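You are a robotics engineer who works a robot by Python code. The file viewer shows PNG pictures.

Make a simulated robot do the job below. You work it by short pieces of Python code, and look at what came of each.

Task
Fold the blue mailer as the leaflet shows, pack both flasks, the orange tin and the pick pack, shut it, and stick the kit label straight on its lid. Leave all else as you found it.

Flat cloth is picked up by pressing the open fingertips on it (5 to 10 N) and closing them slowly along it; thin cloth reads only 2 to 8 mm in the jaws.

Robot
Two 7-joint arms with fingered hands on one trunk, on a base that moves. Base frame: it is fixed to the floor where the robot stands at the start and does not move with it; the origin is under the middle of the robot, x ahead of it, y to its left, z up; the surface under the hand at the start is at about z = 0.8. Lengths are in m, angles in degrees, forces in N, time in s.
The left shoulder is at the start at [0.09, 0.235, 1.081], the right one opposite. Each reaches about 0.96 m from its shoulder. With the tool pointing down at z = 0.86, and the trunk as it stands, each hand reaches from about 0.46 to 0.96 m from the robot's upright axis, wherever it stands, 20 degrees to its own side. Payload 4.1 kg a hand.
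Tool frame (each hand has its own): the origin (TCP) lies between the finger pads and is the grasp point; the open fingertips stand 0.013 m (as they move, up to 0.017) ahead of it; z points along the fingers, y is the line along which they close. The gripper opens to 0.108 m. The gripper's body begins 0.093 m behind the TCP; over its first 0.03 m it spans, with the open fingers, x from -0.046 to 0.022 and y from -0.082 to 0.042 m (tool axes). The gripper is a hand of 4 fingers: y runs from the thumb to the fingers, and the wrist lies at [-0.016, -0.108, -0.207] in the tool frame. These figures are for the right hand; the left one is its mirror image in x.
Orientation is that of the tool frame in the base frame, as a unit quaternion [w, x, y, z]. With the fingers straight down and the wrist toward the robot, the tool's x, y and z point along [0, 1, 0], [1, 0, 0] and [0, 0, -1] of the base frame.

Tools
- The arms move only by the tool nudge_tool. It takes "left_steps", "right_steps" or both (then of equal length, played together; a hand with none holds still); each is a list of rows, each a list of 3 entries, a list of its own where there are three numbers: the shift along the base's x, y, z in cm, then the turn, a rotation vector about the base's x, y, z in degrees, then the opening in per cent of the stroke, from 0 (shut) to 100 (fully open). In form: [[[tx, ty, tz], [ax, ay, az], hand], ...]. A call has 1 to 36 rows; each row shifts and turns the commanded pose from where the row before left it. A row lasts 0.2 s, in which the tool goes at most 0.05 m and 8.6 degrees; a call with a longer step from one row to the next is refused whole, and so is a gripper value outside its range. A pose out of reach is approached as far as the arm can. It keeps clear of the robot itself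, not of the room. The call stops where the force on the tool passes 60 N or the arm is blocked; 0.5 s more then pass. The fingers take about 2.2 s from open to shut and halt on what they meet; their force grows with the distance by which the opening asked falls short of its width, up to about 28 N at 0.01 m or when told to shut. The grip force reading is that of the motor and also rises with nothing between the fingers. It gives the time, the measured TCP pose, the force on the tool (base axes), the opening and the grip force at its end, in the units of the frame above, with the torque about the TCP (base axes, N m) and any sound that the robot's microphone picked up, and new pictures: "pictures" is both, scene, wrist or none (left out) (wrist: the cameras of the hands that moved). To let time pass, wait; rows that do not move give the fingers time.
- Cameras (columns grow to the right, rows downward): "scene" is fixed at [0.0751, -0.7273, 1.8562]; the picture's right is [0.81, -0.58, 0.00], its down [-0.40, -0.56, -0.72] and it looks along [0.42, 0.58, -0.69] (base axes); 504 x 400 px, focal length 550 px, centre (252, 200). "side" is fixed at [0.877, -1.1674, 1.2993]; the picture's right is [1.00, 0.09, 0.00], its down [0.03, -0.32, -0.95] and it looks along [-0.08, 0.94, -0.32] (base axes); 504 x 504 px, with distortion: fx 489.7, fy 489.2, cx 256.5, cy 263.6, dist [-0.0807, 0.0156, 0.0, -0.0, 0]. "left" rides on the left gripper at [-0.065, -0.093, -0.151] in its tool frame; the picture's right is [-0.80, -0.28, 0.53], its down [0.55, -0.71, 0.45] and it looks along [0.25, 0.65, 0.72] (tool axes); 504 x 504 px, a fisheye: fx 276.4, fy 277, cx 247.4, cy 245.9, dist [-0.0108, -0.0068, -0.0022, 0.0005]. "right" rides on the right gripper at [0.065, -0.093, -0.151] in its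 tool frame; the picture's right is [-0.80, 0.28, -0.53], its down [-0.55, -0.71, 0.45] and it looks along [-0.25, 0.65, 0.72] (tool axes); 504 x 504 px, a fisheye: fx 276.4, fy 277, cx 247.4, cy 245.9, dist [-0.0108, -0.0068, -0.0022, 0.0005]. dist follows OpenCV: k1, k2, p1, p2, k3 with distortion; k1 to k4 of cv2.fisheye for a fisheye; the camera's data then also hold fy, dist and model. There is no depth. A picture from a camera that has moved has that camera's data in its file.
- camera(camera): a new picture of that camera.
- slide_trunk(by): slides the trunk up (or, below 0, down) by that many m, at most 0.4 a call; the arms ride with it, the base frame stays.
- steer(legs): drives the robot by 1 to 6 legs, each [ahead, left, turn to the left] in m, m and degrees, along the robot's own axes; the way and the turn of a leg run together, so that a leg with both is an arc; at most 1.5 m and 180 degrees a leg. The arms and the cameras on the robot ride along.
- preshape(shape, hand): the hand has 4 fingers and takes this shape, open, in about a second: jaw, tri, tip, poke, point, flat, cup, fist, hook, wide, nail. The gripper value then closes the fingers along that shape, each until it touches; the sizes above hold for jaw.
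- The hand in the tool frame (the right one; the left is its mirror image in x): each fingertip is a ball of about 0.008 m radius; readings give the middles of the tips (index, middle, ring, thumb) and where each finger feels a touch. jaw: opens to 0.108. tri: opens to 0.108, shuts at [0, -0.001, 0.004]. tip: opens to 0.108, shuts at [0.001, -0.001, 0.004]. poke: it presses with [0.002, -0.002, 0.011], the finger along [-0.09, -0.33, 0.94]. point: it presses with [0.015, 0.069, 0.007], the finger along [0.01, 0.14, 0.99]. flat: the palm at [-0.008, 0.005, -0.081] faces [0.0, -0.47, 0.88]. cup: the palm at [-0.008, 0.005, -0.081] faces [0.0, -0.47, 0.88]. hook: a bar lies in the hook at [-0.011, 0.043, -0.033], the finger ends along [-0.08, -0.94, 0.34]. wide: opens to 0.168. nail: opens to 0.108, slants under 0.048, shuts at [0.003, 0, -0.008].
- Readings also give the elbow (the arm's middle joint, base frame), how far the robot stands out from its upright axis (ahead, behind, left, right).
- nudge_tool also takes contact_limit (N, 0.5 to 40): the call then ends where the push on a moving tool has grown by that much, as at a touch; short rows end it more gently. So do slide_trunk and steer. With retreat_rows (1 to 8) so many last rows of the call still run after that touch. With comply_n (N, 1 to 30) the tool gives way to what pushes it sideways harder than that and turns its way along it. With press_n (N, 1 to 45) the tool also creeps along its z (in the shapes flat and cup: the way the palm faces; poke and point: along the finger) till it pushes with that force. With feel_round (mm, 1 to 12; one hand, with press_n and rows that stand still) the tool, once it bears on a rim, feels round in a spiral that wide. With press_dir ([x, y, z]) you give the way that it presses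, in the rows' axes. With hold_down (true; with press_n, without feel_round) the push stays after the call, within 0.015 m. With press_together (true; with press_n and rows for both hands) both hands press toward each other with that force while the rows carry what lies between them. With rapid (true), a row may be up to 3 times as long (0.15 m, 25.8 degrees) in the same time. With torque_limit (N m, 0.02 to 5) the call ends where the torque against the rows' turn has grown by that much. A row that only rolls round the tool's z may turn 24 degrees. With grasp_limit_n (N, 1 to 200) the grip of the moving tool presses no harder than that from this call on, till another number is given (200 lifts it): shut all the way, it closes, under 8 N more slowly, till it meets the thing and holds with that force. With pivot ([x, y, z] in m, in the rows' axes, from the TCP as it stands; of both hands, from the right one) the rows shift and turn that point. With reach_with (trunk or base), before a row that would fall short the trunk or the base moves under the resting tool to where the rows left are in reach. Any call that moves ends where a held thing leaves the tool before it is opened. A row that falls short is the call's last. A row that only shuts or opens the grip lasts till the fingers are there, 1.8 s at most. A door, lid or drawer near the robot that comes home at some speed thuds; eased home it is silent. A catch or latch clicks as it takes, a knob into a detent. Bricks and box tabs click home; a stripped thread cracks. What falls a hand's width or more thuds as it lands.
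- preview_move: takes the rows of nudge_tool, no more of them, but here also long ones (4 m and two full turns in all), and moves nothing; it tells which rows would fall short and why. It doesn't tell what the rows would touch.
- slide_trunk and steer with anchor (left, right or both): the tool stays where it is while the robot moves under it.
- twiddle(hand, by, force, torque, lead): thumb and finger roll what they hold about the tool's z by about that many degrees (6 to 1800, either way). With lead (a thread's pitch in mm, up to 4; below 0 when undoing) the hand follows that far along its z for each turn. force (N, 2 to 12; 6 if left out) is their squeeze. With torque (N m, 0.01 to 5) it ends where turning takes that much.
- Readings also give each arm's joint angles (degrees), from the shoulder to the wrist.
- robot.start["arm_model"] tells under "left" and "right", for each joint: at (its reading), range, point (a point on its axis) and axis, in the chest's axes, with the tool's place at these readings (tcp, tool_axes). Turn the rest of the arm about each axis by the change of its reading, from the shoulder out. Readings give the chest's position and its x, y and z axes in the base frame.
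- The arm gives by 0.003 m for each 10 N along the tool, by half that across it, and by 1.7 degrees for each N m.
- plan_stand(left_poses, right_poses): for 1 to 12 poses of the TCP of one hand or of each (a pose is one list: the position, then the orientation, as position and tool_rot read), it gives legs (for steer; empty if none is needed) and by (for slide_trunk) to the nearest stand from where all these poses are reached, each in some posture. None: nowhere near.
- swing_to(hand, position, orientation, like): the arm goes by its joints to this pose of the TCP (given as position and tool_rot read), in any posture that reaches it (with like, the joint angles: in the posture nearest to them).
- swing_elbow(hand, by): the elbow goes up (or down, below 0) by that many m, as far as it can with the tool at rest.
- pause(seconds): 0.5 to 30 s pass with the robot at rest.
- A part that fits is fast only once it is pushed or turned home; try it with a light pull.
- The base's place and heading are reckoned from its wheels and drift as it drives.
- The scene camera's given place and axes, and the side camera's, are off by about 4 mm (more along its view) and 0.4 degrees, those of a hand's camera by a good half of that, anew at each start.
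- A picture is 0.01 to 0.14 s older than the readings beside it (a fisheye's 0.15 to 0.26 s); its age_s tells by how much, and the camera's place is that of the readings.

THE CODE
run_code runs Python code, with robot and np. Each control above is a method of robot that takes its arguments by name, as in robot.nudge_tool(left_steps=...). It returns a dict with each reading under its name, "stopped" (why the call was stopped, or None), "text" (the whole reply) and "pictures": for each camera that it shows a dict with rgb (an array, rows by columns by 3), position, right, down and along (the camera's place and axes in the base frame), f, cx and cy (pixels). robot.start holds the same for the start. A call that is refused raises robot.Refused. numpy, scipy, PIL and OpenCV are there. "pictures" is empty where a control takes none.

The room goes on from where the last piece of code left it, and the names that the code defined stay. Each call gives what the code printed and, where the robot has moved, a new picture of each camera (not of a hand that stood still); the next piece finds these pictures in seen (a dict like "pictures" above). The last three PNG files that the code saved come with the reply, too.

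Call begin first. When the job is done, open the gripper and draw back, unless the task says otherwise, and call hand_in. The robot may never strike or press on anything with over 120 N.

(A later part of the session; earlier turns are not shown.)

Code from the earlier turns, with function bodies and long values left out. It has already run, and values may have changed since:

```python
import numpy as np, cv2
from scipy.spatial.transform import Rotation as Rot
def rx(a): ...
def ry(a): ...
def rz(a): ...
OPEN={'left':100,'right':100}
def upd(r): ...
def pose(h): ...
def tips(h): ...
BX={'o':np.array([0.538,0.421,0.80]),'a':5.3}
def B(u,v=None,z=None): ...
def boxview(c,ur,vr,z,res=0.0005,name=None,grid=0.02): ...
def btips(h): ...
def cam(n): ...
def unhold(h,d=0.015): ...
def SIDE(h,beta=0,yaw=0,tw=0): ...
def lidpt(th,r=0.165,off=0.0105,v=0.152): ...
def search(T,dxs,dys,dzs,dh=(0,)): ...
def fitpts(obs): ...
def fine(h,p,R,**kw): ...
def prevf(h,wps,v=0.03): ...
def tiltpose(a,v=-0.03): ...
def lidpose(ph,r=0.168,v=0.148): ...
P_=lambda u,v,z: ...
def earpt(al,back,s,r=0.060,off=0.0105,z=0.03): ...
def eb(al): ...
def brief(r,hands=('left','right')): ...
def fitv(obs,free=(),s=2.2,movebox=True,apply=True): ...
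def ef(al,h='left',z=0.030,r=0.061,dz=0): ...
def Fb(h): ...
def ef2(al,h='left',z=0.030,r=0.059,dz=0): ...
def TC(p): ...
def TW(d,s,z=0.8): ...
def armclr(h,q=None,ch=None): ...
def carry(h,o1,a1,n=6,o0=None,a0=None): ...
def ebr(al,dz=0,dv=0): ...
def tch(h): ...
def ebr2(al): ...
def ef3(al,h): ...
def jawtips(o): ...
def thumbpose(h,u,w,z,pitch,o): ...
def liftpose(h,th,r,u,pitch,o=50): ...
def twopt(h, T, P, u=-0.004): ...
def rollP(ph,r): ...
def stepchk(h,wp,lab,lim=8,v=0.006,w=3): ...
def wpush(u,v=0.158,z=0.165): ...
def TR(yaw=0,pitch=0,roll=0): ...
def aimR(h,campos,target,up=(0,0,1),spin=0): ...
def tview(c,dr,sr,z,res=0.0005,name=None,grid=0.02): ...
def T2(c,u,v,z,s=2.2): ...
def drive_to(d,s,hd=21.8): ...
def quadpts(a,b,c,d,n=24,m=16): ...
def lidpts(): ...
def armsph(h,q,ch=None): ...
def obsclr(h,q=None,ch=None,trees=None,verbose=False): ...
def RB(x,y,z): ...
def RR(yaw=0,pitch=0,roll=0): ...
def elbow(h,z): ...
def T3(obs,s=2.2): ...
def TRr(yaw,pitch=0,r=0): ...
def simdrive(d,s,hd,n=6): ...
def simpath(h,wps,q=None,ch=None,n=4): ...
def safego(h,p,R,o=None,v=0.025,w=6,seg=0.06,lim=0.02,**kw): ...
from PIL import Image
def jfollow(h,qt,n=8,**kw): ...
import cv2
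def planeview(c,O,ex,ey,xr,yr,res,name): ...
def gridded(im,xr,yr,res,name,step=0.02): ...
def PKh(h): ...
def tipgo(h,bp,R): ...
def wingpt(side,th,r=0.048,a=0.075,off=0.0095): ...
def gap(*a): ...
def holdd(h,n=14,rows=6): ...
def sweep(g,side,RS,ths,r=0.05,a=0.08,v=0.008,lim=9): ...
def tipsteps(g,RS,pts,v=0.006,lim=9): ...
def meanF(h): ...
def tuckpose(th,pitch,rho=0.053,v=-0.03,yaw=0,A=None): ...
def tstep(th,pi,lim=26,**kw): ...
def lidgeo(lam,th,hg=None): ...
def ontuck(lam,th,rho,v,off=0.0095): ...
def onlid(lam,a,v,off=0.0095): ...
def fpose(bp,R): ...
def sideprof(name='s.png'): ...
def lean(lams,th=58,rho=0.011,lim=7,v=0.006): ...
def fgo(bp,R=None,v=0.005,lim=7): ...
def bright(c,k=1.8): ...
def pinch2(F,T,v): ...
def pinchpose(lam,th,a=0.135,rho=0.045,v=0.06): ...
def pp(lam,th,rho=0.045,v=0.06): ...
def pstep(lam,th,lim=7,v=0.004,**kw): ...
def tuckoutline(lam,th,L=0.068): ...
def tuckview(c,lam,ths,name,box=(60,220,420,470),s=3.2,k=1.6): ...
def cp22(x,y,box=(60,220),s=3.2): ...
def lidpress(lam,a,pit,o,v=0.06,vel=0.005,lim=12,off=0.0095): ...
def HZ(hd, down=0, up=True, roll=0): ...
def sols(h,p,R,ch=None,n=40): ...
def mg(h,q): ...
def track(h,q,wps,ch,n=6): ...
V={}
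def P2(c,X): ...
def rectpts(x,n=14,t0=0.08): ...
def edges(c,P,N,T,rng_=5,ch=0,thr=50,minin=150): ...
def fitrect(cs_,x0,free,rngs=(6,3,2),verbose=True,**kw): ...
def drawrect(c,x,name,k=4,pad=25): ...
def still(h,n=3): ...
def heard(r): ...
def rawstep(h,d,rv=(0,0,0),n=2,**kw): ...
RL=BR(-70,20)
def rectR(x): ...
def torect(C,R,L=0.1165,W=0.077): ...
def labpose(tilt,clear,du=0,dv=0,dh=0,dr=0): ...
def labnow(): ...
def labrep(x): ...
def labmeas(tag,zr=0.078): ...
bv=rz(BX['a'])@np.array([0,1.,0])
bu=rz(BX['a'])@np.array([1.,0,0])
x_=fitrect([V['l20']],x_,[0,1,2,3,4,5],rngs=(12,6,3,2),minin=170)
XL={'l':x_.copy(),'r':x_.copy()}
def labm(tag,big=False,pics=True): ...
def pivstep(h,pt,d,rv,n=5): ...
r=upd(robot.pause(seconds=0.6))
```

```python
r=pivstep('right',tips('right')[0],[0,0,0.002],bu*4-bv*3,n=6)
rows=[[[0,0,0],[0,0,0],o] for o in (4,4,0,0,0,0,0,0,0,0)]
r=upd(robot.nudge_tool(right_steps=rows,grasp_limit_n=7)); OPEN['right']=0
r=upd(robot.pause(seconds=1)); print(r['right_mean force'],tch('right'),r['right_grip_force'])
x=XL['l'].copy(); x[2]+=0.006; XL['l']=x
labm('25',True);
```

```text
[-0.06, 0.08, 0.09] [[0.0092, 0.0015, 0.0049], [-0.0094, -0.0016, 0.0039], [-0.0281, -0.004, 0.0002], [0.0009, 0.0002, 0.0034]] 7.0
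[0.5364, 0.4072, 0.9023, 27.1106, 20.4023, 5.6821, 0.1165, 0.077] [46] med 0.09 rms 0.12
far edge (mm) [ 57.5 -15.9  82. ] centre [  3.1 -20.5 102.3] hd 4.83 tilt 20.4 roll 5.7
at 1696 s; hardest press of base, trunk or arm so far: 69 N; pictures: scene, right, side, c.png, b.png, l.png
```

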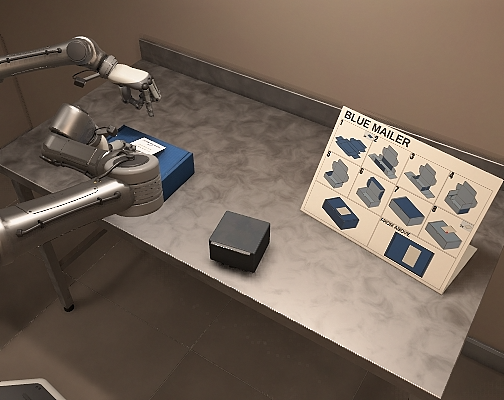

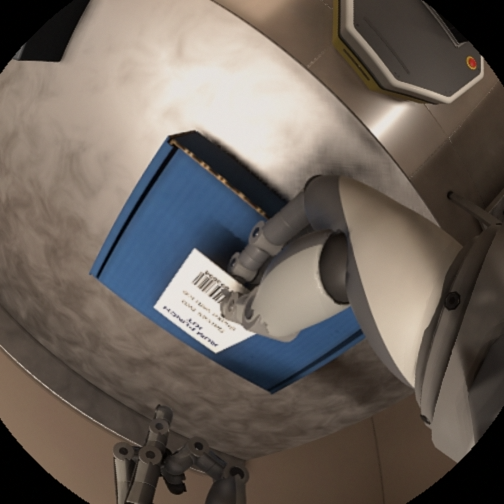

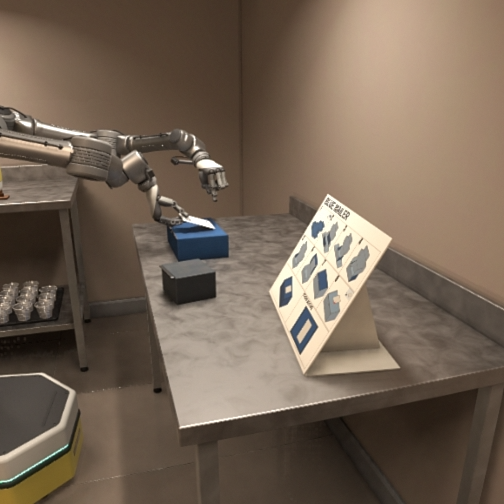

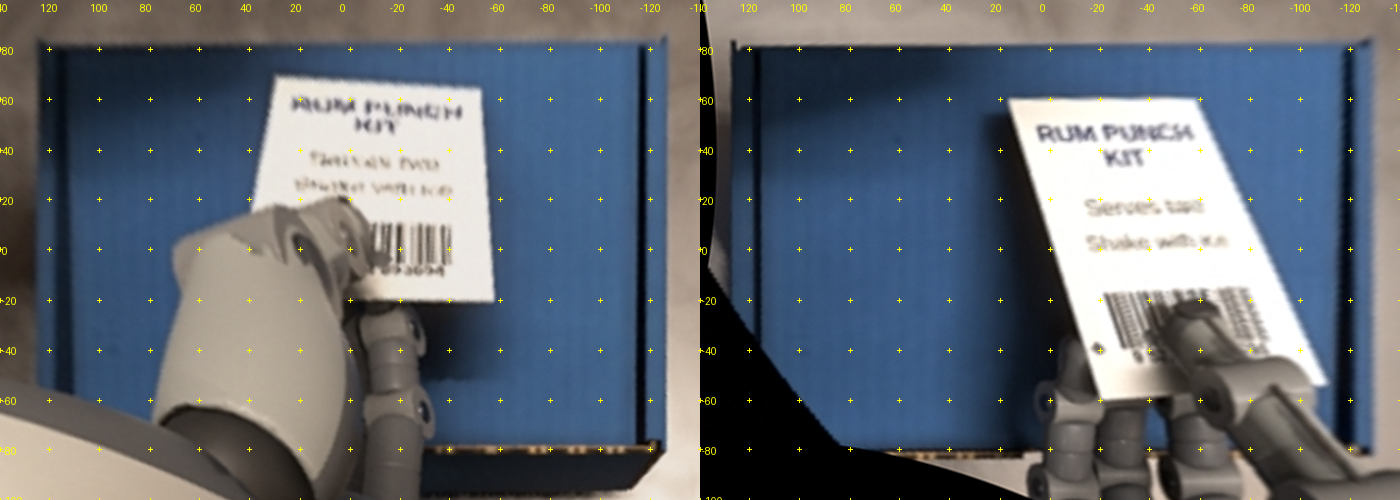

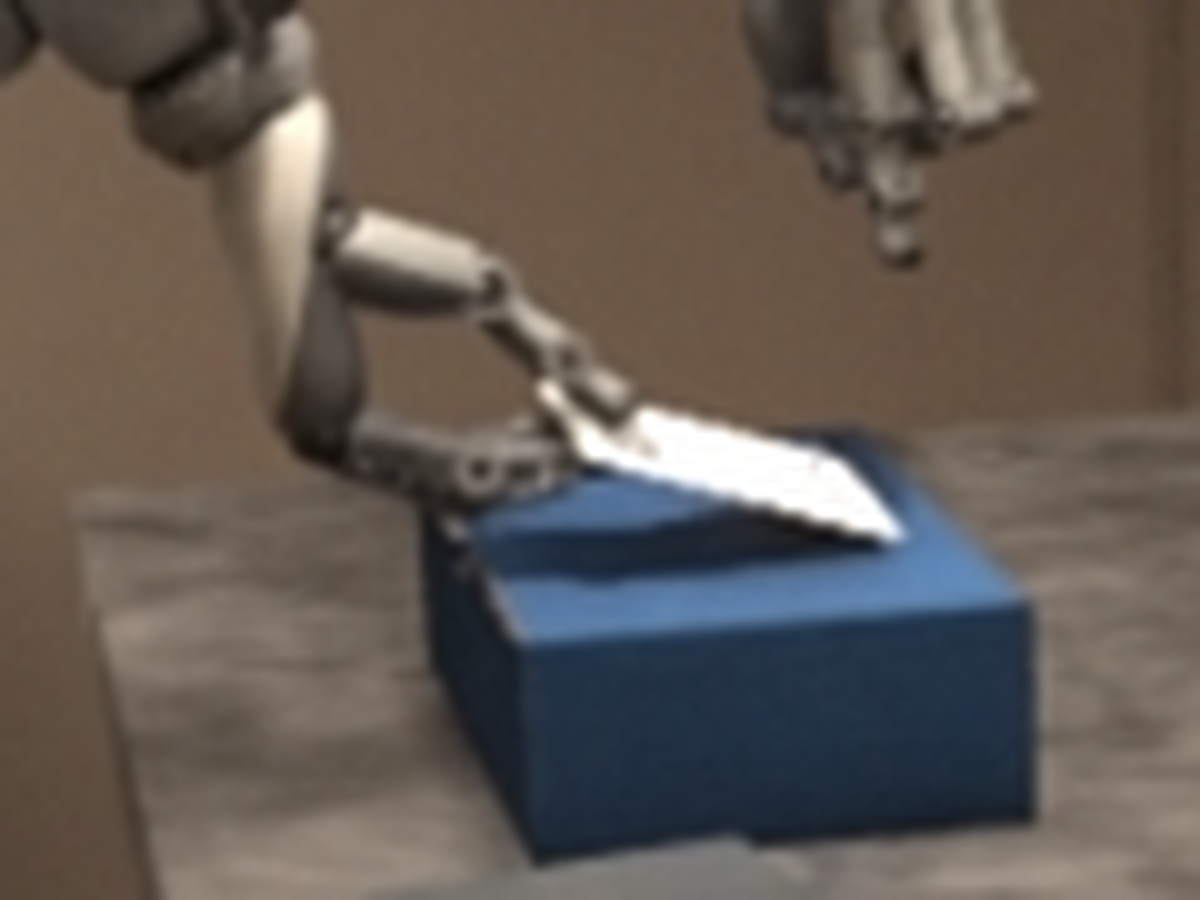

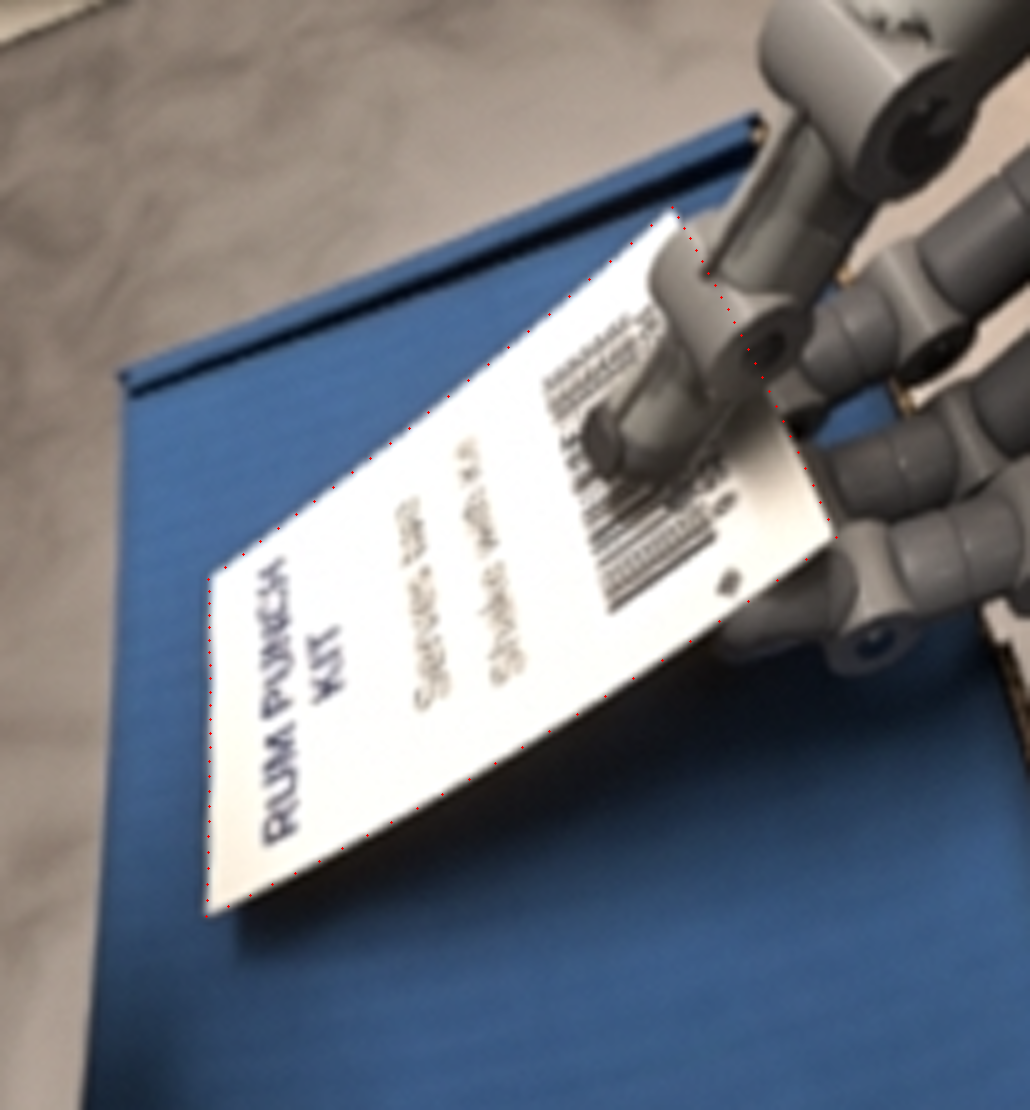

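```python
def lidwarp(c,z=0.0735,roll=-1.0,pitch=-0.8,name='c.png'):
    Rp=rz(BX['a'])@ry(pitch)@rx(roll); O=B(0.055,-0.02,z)-Rp@[0.055,-0.02,0]
    im=planeview(c,O,-Rp[:,1],Rp[:,0],(-0.14,0.14),(-0.10,0.10),0.0002,None).copy()
    raw=im.copy()
    for k in range(0,1400,100):
        for j in range(0,1000,100): cv2.drawMarker(im,(k,j),(255,255,0),cv2.MARKER_CROSS,6,1)
        cv2.putText(im,str(140-k//5),(k-10,12),0,0.4,(255,255,0))
    for j in range(0,1000,100): cv2.putText(im,str(100-j//5),(0,j+4),0,0.4,(255,255,0))
    if name: Image.fromarray(im).save(name)
    return raw
w=lidwarp(V['l25']).astype(float)
bl=w[...,2]-w[...,0]
def cross(pr,a,b):
    seg=pr[a:b]; m=(seg[:5].mean()+seg[-5:].mean())/2; s=np.sign(seg[-1]-seg[0]); return a+np.argmax(s*(seg-m)>0)
for v0 in (100,60,20,-70,-100):
    k=int((140-v0)*5); pr=bl[:,k-30:k+30].mean(1); print('rear u at v',v0,100-cross(pr,65,125)/5)
for u0 in (70,40,0,-30):
    j=int((100-u0)*5); pr=w[j-30:j+30,:,2].mean(0); prb=bl[j-30:j+30].mean(0)
    print('u',u0,'gapL',140-(95+np.argmin(pr[95:150]))/5,'gapR',140-(1260+np.argmin(pr[1260:1310]))/5,'outL',140-cross(prb,35,95)/5,'outR',140-cross(prb,1315,1370)/5)
```

```text
rear u at v 100 82.8
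rear u at v 60 82.6
rear u at v 20 82.6
rear u at v -70 82.2
rear u at v -100 82.0
u 70 gapL 117.2 gapR -118.19999999999999 outL 127.6 outR -128.2
u 40 gapL 117.0 gapR -118.39999999999998 outL 127.6 outR -128.60000000000002
u 0 gapL 117.0 gapR -118.39999999999998 outL 128.2 outR -129.0
u -30 gapL 117.0 gapR -118.39999999999998 outL 123.8 outR -129.8
at 1696 s; hardest press of base, trunk or arm so far: 69 N; pictures: c.png
```

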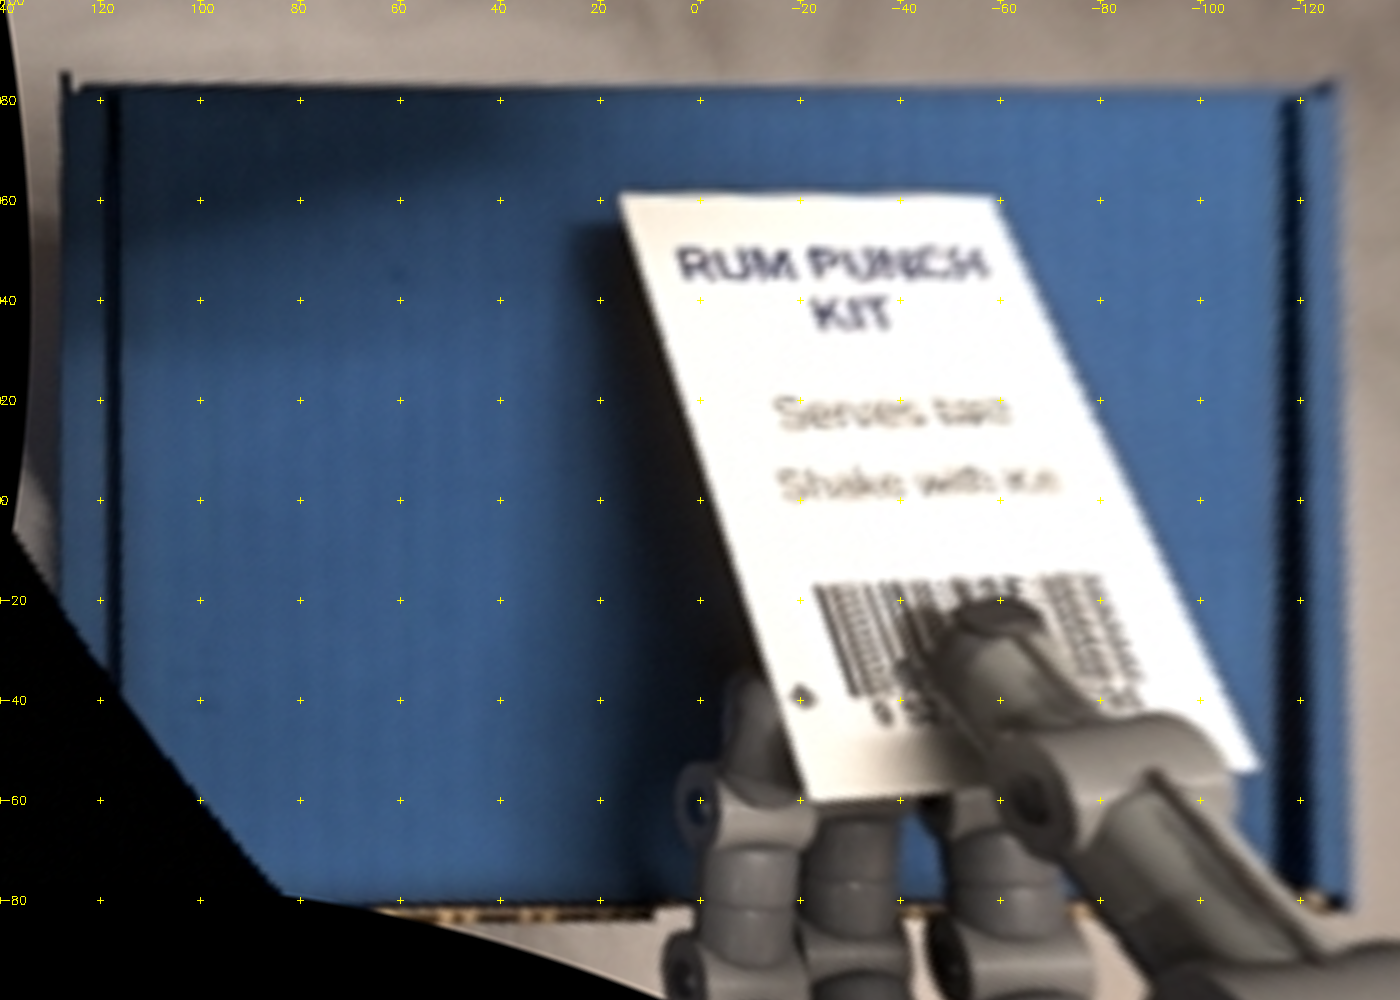

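```python
def labgo(far_t,tilt,n=8):
    x=XL['l']; Rn=rectR(x); farn=x[:3]+Rn@[0.05825,0,0]
    Rt=rz(BX['a']-0.1)@rx(-1.0)@ry(tilt); ft=B(*far_t)
    rv=Rot.from_matrix(Rt@Rn.T).as_rotvec(degrees=True)
    r=pivstep('right',farn,ft-farn,rv,n=n); XL['l']=torect(ft-Rt@[0.05825,0,0],Rt)
    r=upd(robot.pause(seconds=0.6)); print(np.round(rv,1),np.round((ft-farn)*1000,1),r['right_mean force'])
def labtrue():
    x=XL['l']; Rr=(rz(BX['a']-0.1)@rx(-1.0)).T@rectR(x); print('   true hd/tilt/roll',np.round(Rot.from_matrix(Rr).as_euler('ZYX',degrees=True),2))
labgo((0.058,-0.0207,0.079),26,n=12); labm('26',True,False); labtrue()
labgo((0.058,-0.0207,0.076),26,n=4); labm('27',False,True); labtrue()
```

```text
[-8.   2.5 -2.7] [ 2.3 -4.2 -3. ] [-0.02, 0.16, 0.07]
[0.5375, 0.4097, 0.9042, 21.5175, 26.0512, -0.8978, 0.1165, 0.077] [46] med 0.09 rms 0.1
far edge (mm) [ 57.3 -19.3  78.7] centre [  5.  -18.6 104.2] hd -0.76 tilt 26.1 roll -0.9
   true hd/tilt/roll [-0.17 26.06  0.22]
[-0.2 -0.1  0.3] [ 1.1 -1.  -2.7] [0.01, -0.2, -0.28]
[0.5396, 0.4076, 0.9008, 21.9981, 26.1578, -0.963, 0.1165, 0.077] [46] med 0.1 rms 0.11
far edge (mm) [ 58.4 -21.7  75.1] centre [  6.2 -21.4 100.8] hd -0.28 tilt 26.2 roll -1.0
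   true hd/tilt/roll [ 0.31 26.16  0.15]
at 1703 s; hardest press of base, trunk or arm so far: 69 N; pictures: scene, right, side, c.png, b.png, l.png
```

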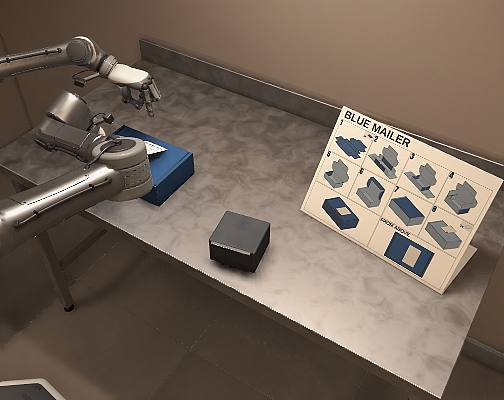

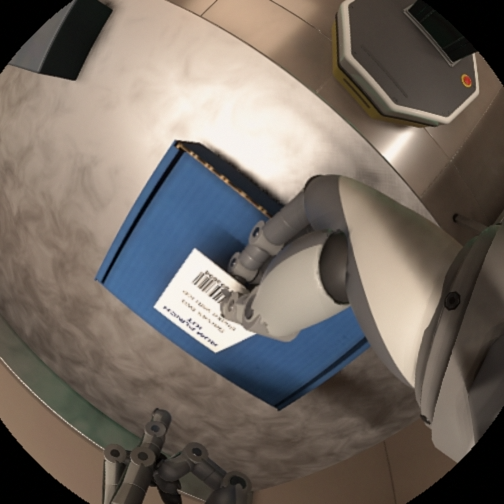

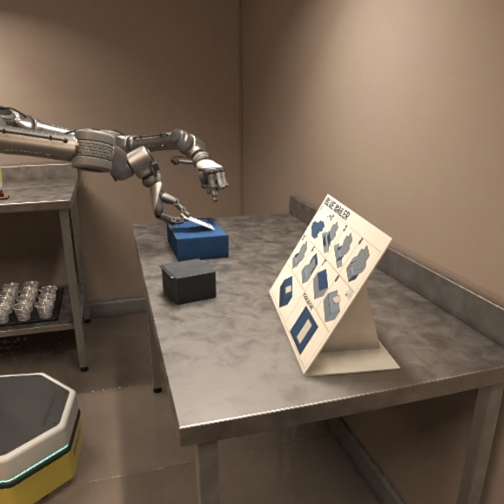

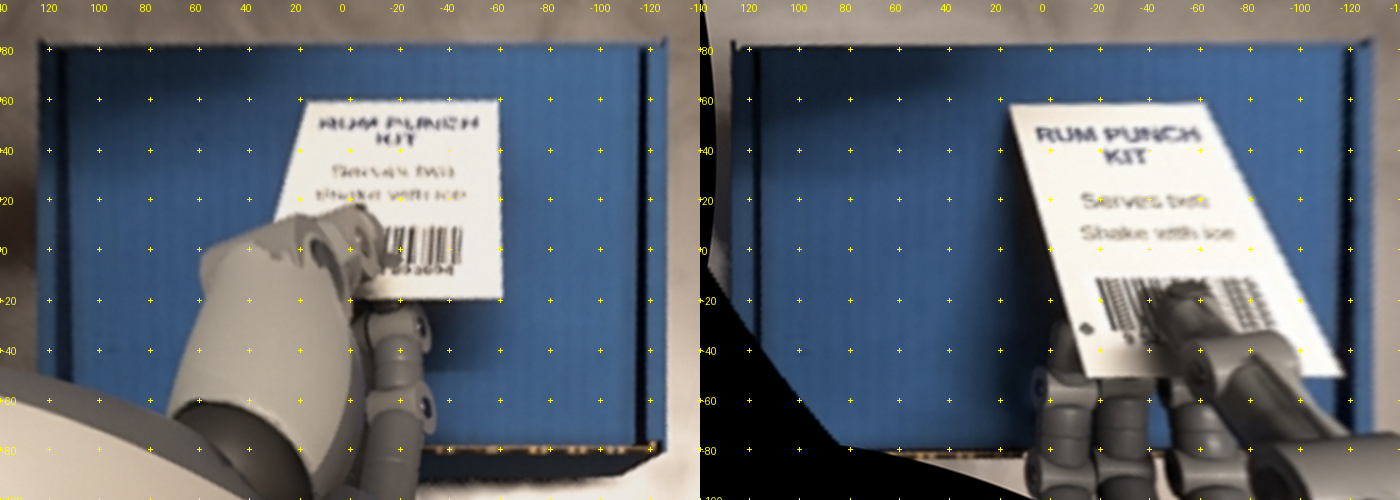

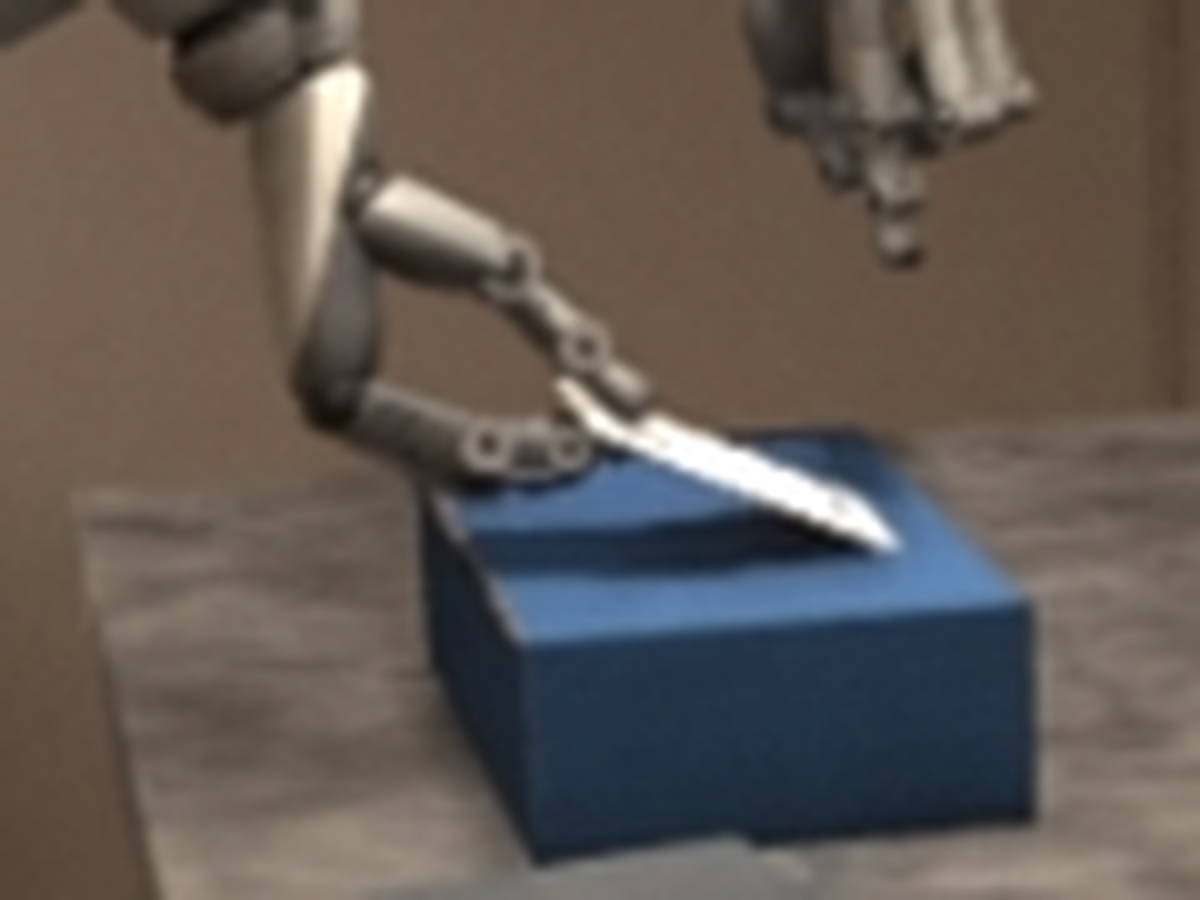

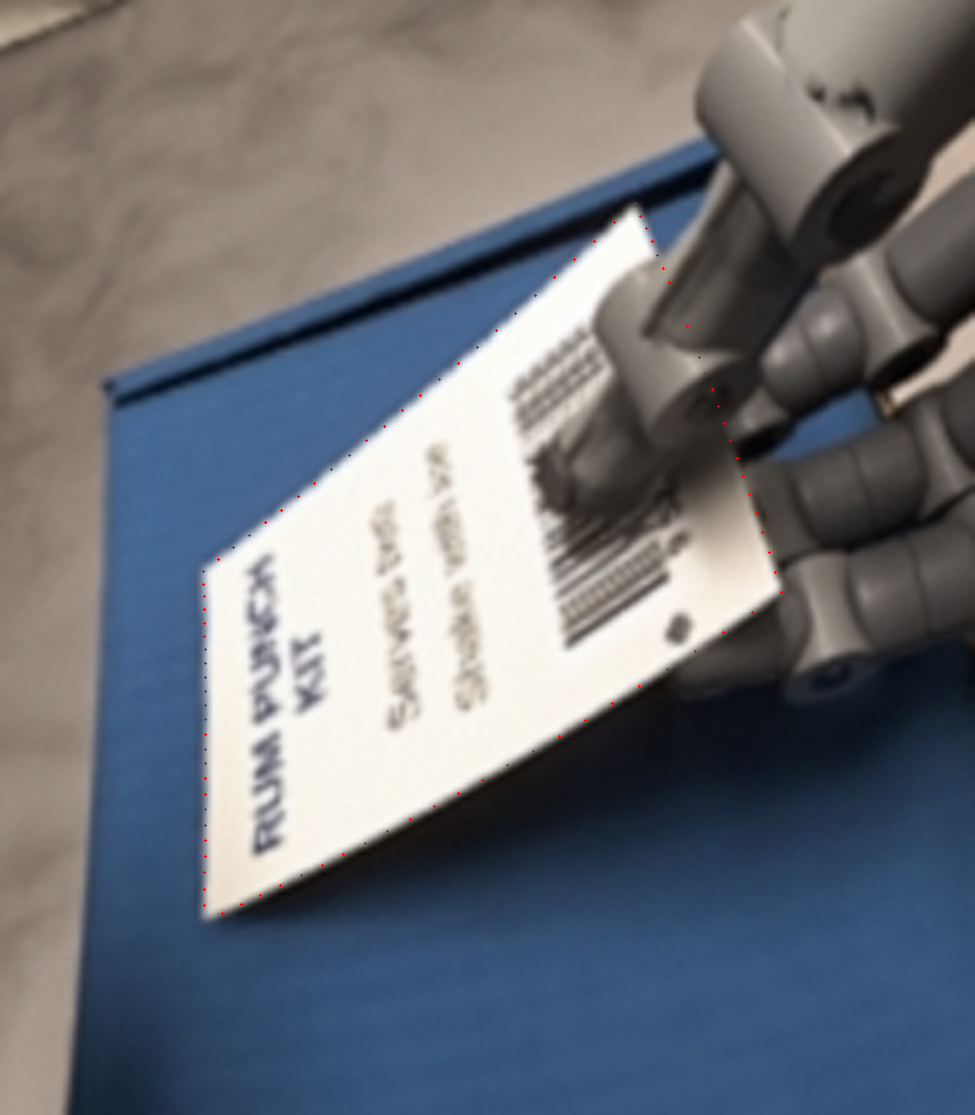

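```python
r=rawstep('right',bv*0.0005+[0,0,-0.0012],n=2)
rows=[[[0,0,0],[0,0,0],o] for o in (3,4,5,6,7,8)]+[[[0,0,0],[0,0,0],8]]*5
r=upd(robot.nudge_tool(right_steps=rows)); OPEN['right']=8
print(r['stopped'],r['right_mean force'],btips('right').tolist())
x=XL['l']; far=x[:3]+rectR(x)@[0.05825,0,0]; Rt=rz(BX['a']-0.1)@rx(-1.0)@ry(23); XL['l']=torect(far-[0,0,0.0015]-Rt@[0.05825,0,0],Rt)
labm('28',True,True); labtrue()
```

```text
None [0.1, -0.05, 0.03] [[-34.9, -19.6, 109.7], [-33.9, -1.1, 106.3], [-38.9, 17.2, 105.3], [-22.2, -7.4, 129.5]]
[0.5389, 0.4084, 0.8979, 22.0435, 24.0608, -0.8436, 0.1165, 0.077] [45] med 0.1 rms 0.11
far edge (mm) [ 59.  -20.6  74.1] centre [  5.8 -20.4  97.9] hd -0.23 tilt 24.1 roll -0.8
   true hd/tilt/roll [ 0.31 24.06  0.25]
at 1707 s; hardest press of base, trunk or arm so far: 69 N; pictures: scene, right, side, c.png, b.png, l.png
```

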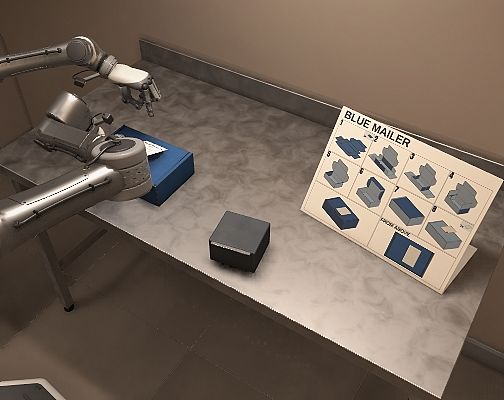

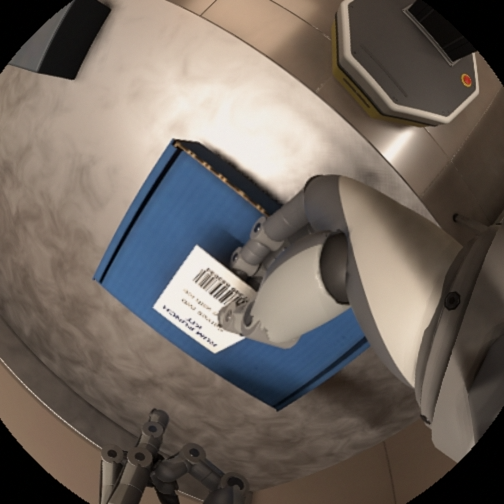

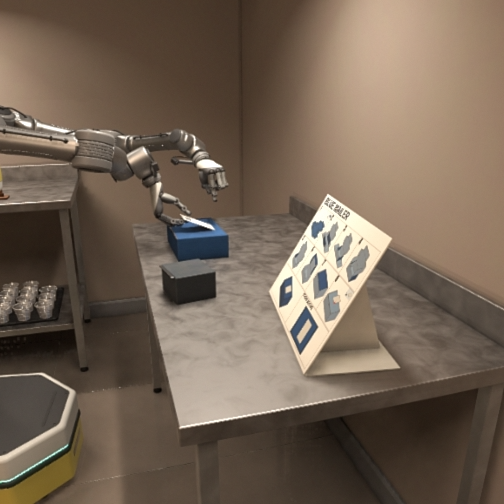

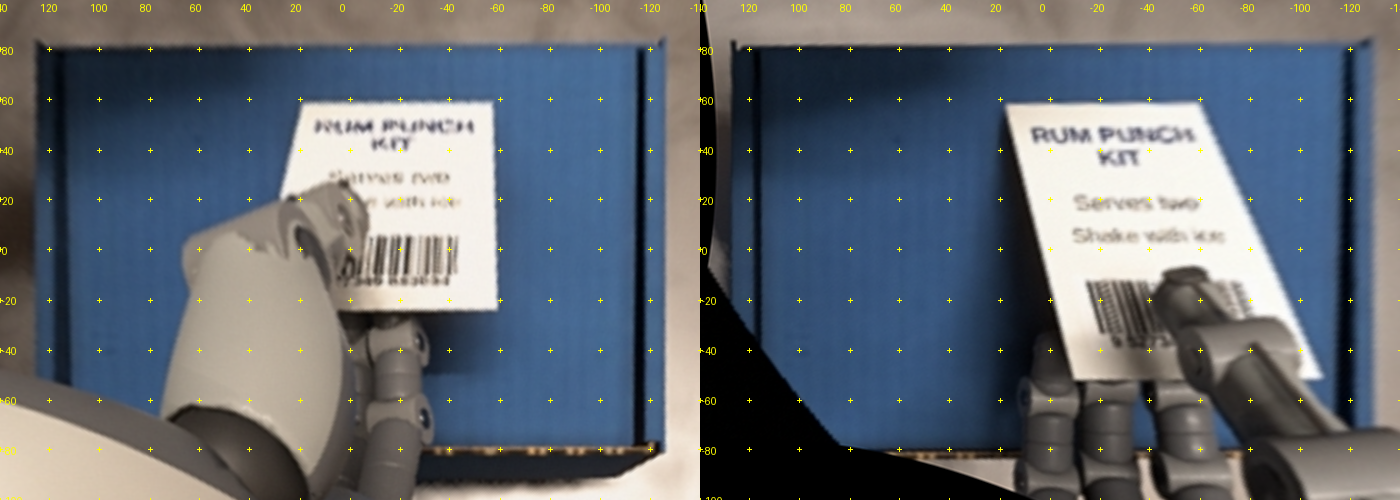

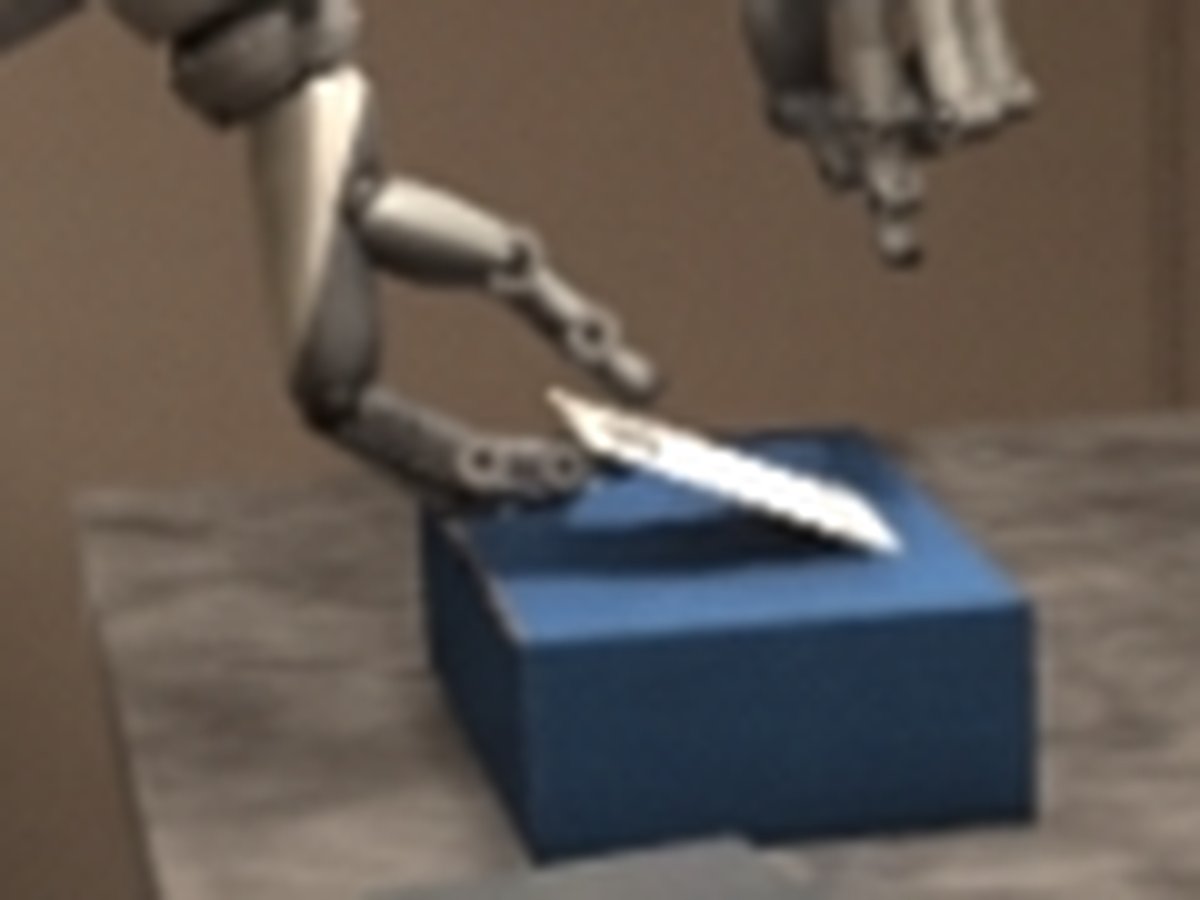

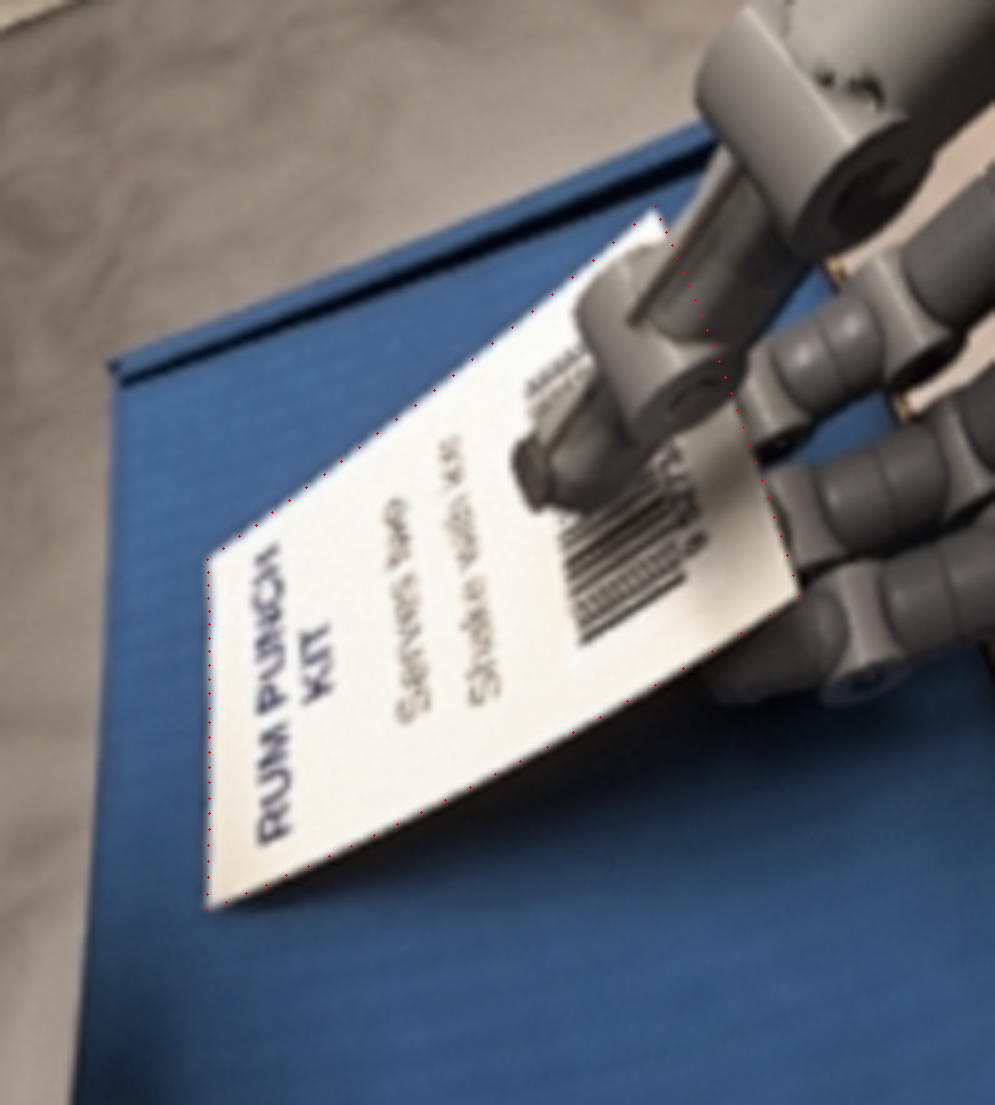

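```python
def setguess(tilt):
    x=XL['l']; far=x[:3]+rectR(x)@[0.05825,0,0]; Rt=rz(BX['a']-0.1)@rx(-1.0)@ry(tilt); XL['l']=torect(far-Rt@[0.05825,0,0],Rt)
def overlap():
    x=XL['l']; R=rectR(x); t=tips('right')[:3]; print('   tips in label frame (from near edge)',np.round(((t-x[:3])@R+[0.05825,0,0])*1000,1).tolist())
overlap()
for k,dd in enumerate((0.006,0.005)):
    r=rawstep('right',-bu*dd,n=3); r=upd(robot.pause(seconds=0.5)); print(r['right_mean force'],btips('right')[0])
    setguess(XL['l'][4]-1.2); labm('29',True,k==1); labtrue(); overlap()
```

```text
tips in label frame (from near edge) [[16.3, 0.6, -5.8], [18.5, 19.2, -8.3], [14.2, 37.6, -10.9]]
[0.33, -0.17, 0.03] [-42.3 -22.4 109.5]
[0.5378, 0.4078, 0.8967, 22.2169, 22.7371, -0.9813, 0.1165, 0.077] [45] med 0.09 rms 0.12
far edge (mm) [ 58.3 -20.6  74.2] centre [  4.6 -20.5  96.7] hd -0.06 tilt 22.7 roll -1.0
   true hd/tilt/roll [ 0.46 22.73  0.1 ]
   tips in label frame (from near edge) [[10.1, -1.8, -6.3], [12.2, 16.7, -8.7], [7.9, 35.1, -11.2]]
[-0.2, 0.05, 0.29] [-48.9 -22.2 110.4]
[0.537, 0.4072, 0.8955, 22.4774, 21.5935, -0.8956, 0.1165, 0.077] [45] med 0.1 rms 0.12
far edge (mm) [ 57.7 -20.6  74.1] centre [  3.6 -20.8  95.5] hd 0.2 tilt 21.6 roll -0.9
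   true hd/tilt/roll [ 0.7  21.58  0.18]
   tips in label frame (from near edge) [[4.0, -1.1, -5.5], [6.2, 17.4, -8.0], [1.9, 35.8, -10.4]]
at 1711 s; hardest press of base, trunk or arm so far: 69 N; pictures: scene, right, side, c.png, b.png, l.png
```

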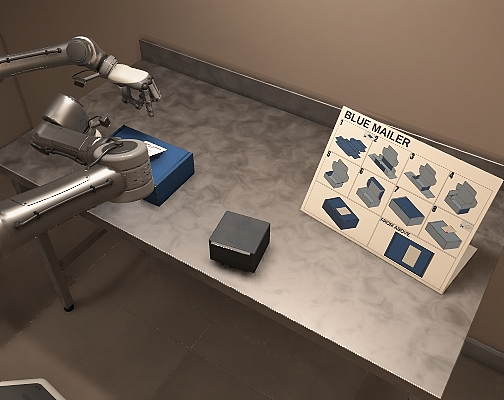

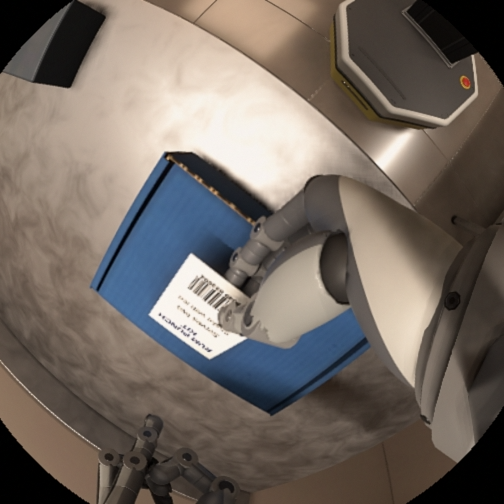

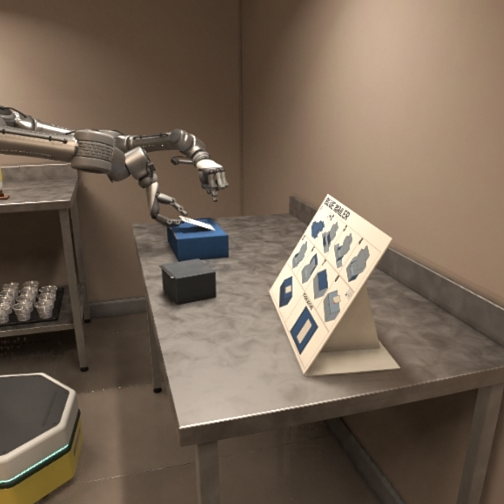

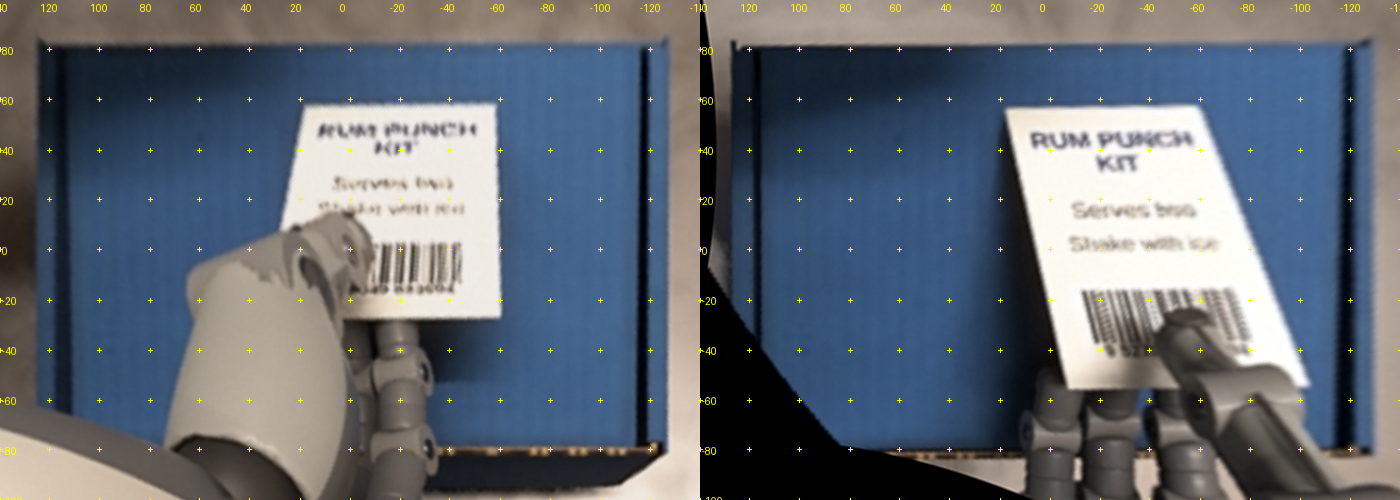

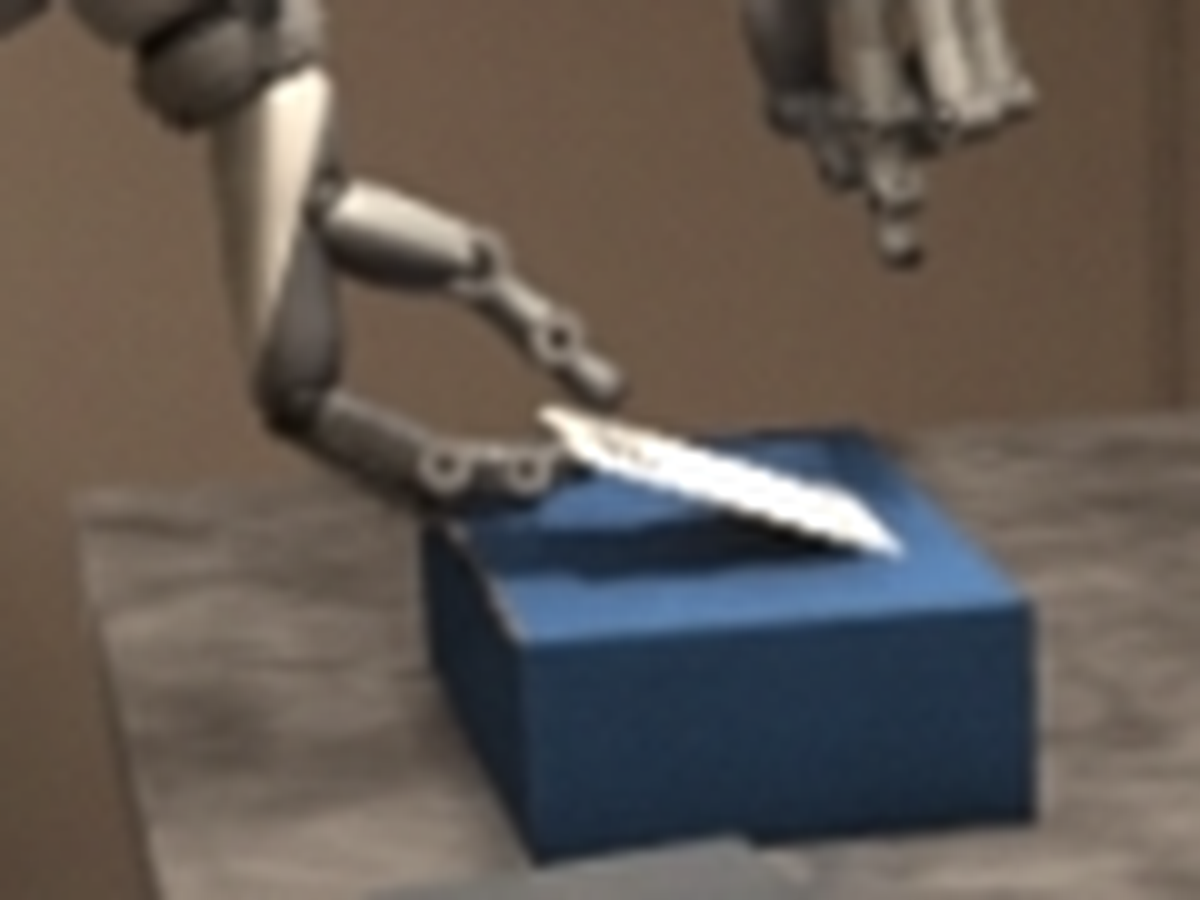

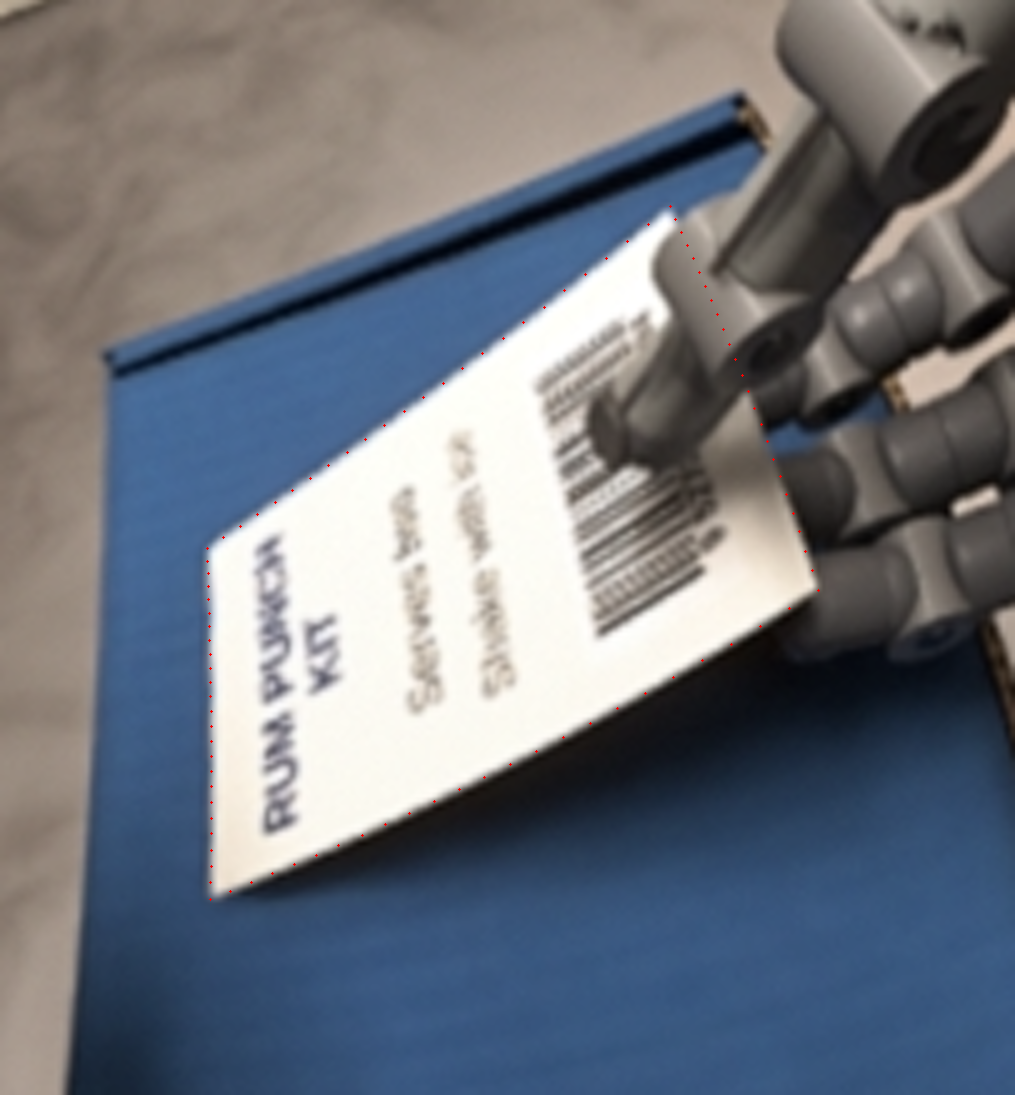

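```python
r=pivstep('right',tips('right')[0],bv*0.0008,[0,0,5],n=6); r=upd(robot.pause(seconds=0.4))
labm('30',False,False); labtrue(); overlap()
r=rawstep('right',-bu*0.0025+[0,0,-0.009],n=5); r=upd(robot.pause(seconds=0.6)); print(r['right_mean force'],btips('right').tolist())
setguess(XL['l'][4]-4.6); labm('31',True,True); labtrue(); overlap()
```

```text
Traceback (most recent call last):
  File "code287", line 1, in <module>
    r=pivstep('right',tips('right')[0],bv*0.0008,[0,0,5],n=6); r=upd(robot.pause(seconds=0.4))
                                                                     ~~~~~~~~~~~^^^^^^^^^^^^^
Refused: 0.4 is not a number from 0.5 to 30
at 1713 s; hardest press of base, trunk or arm so far: 69 N; pictures: scene, right, side
```

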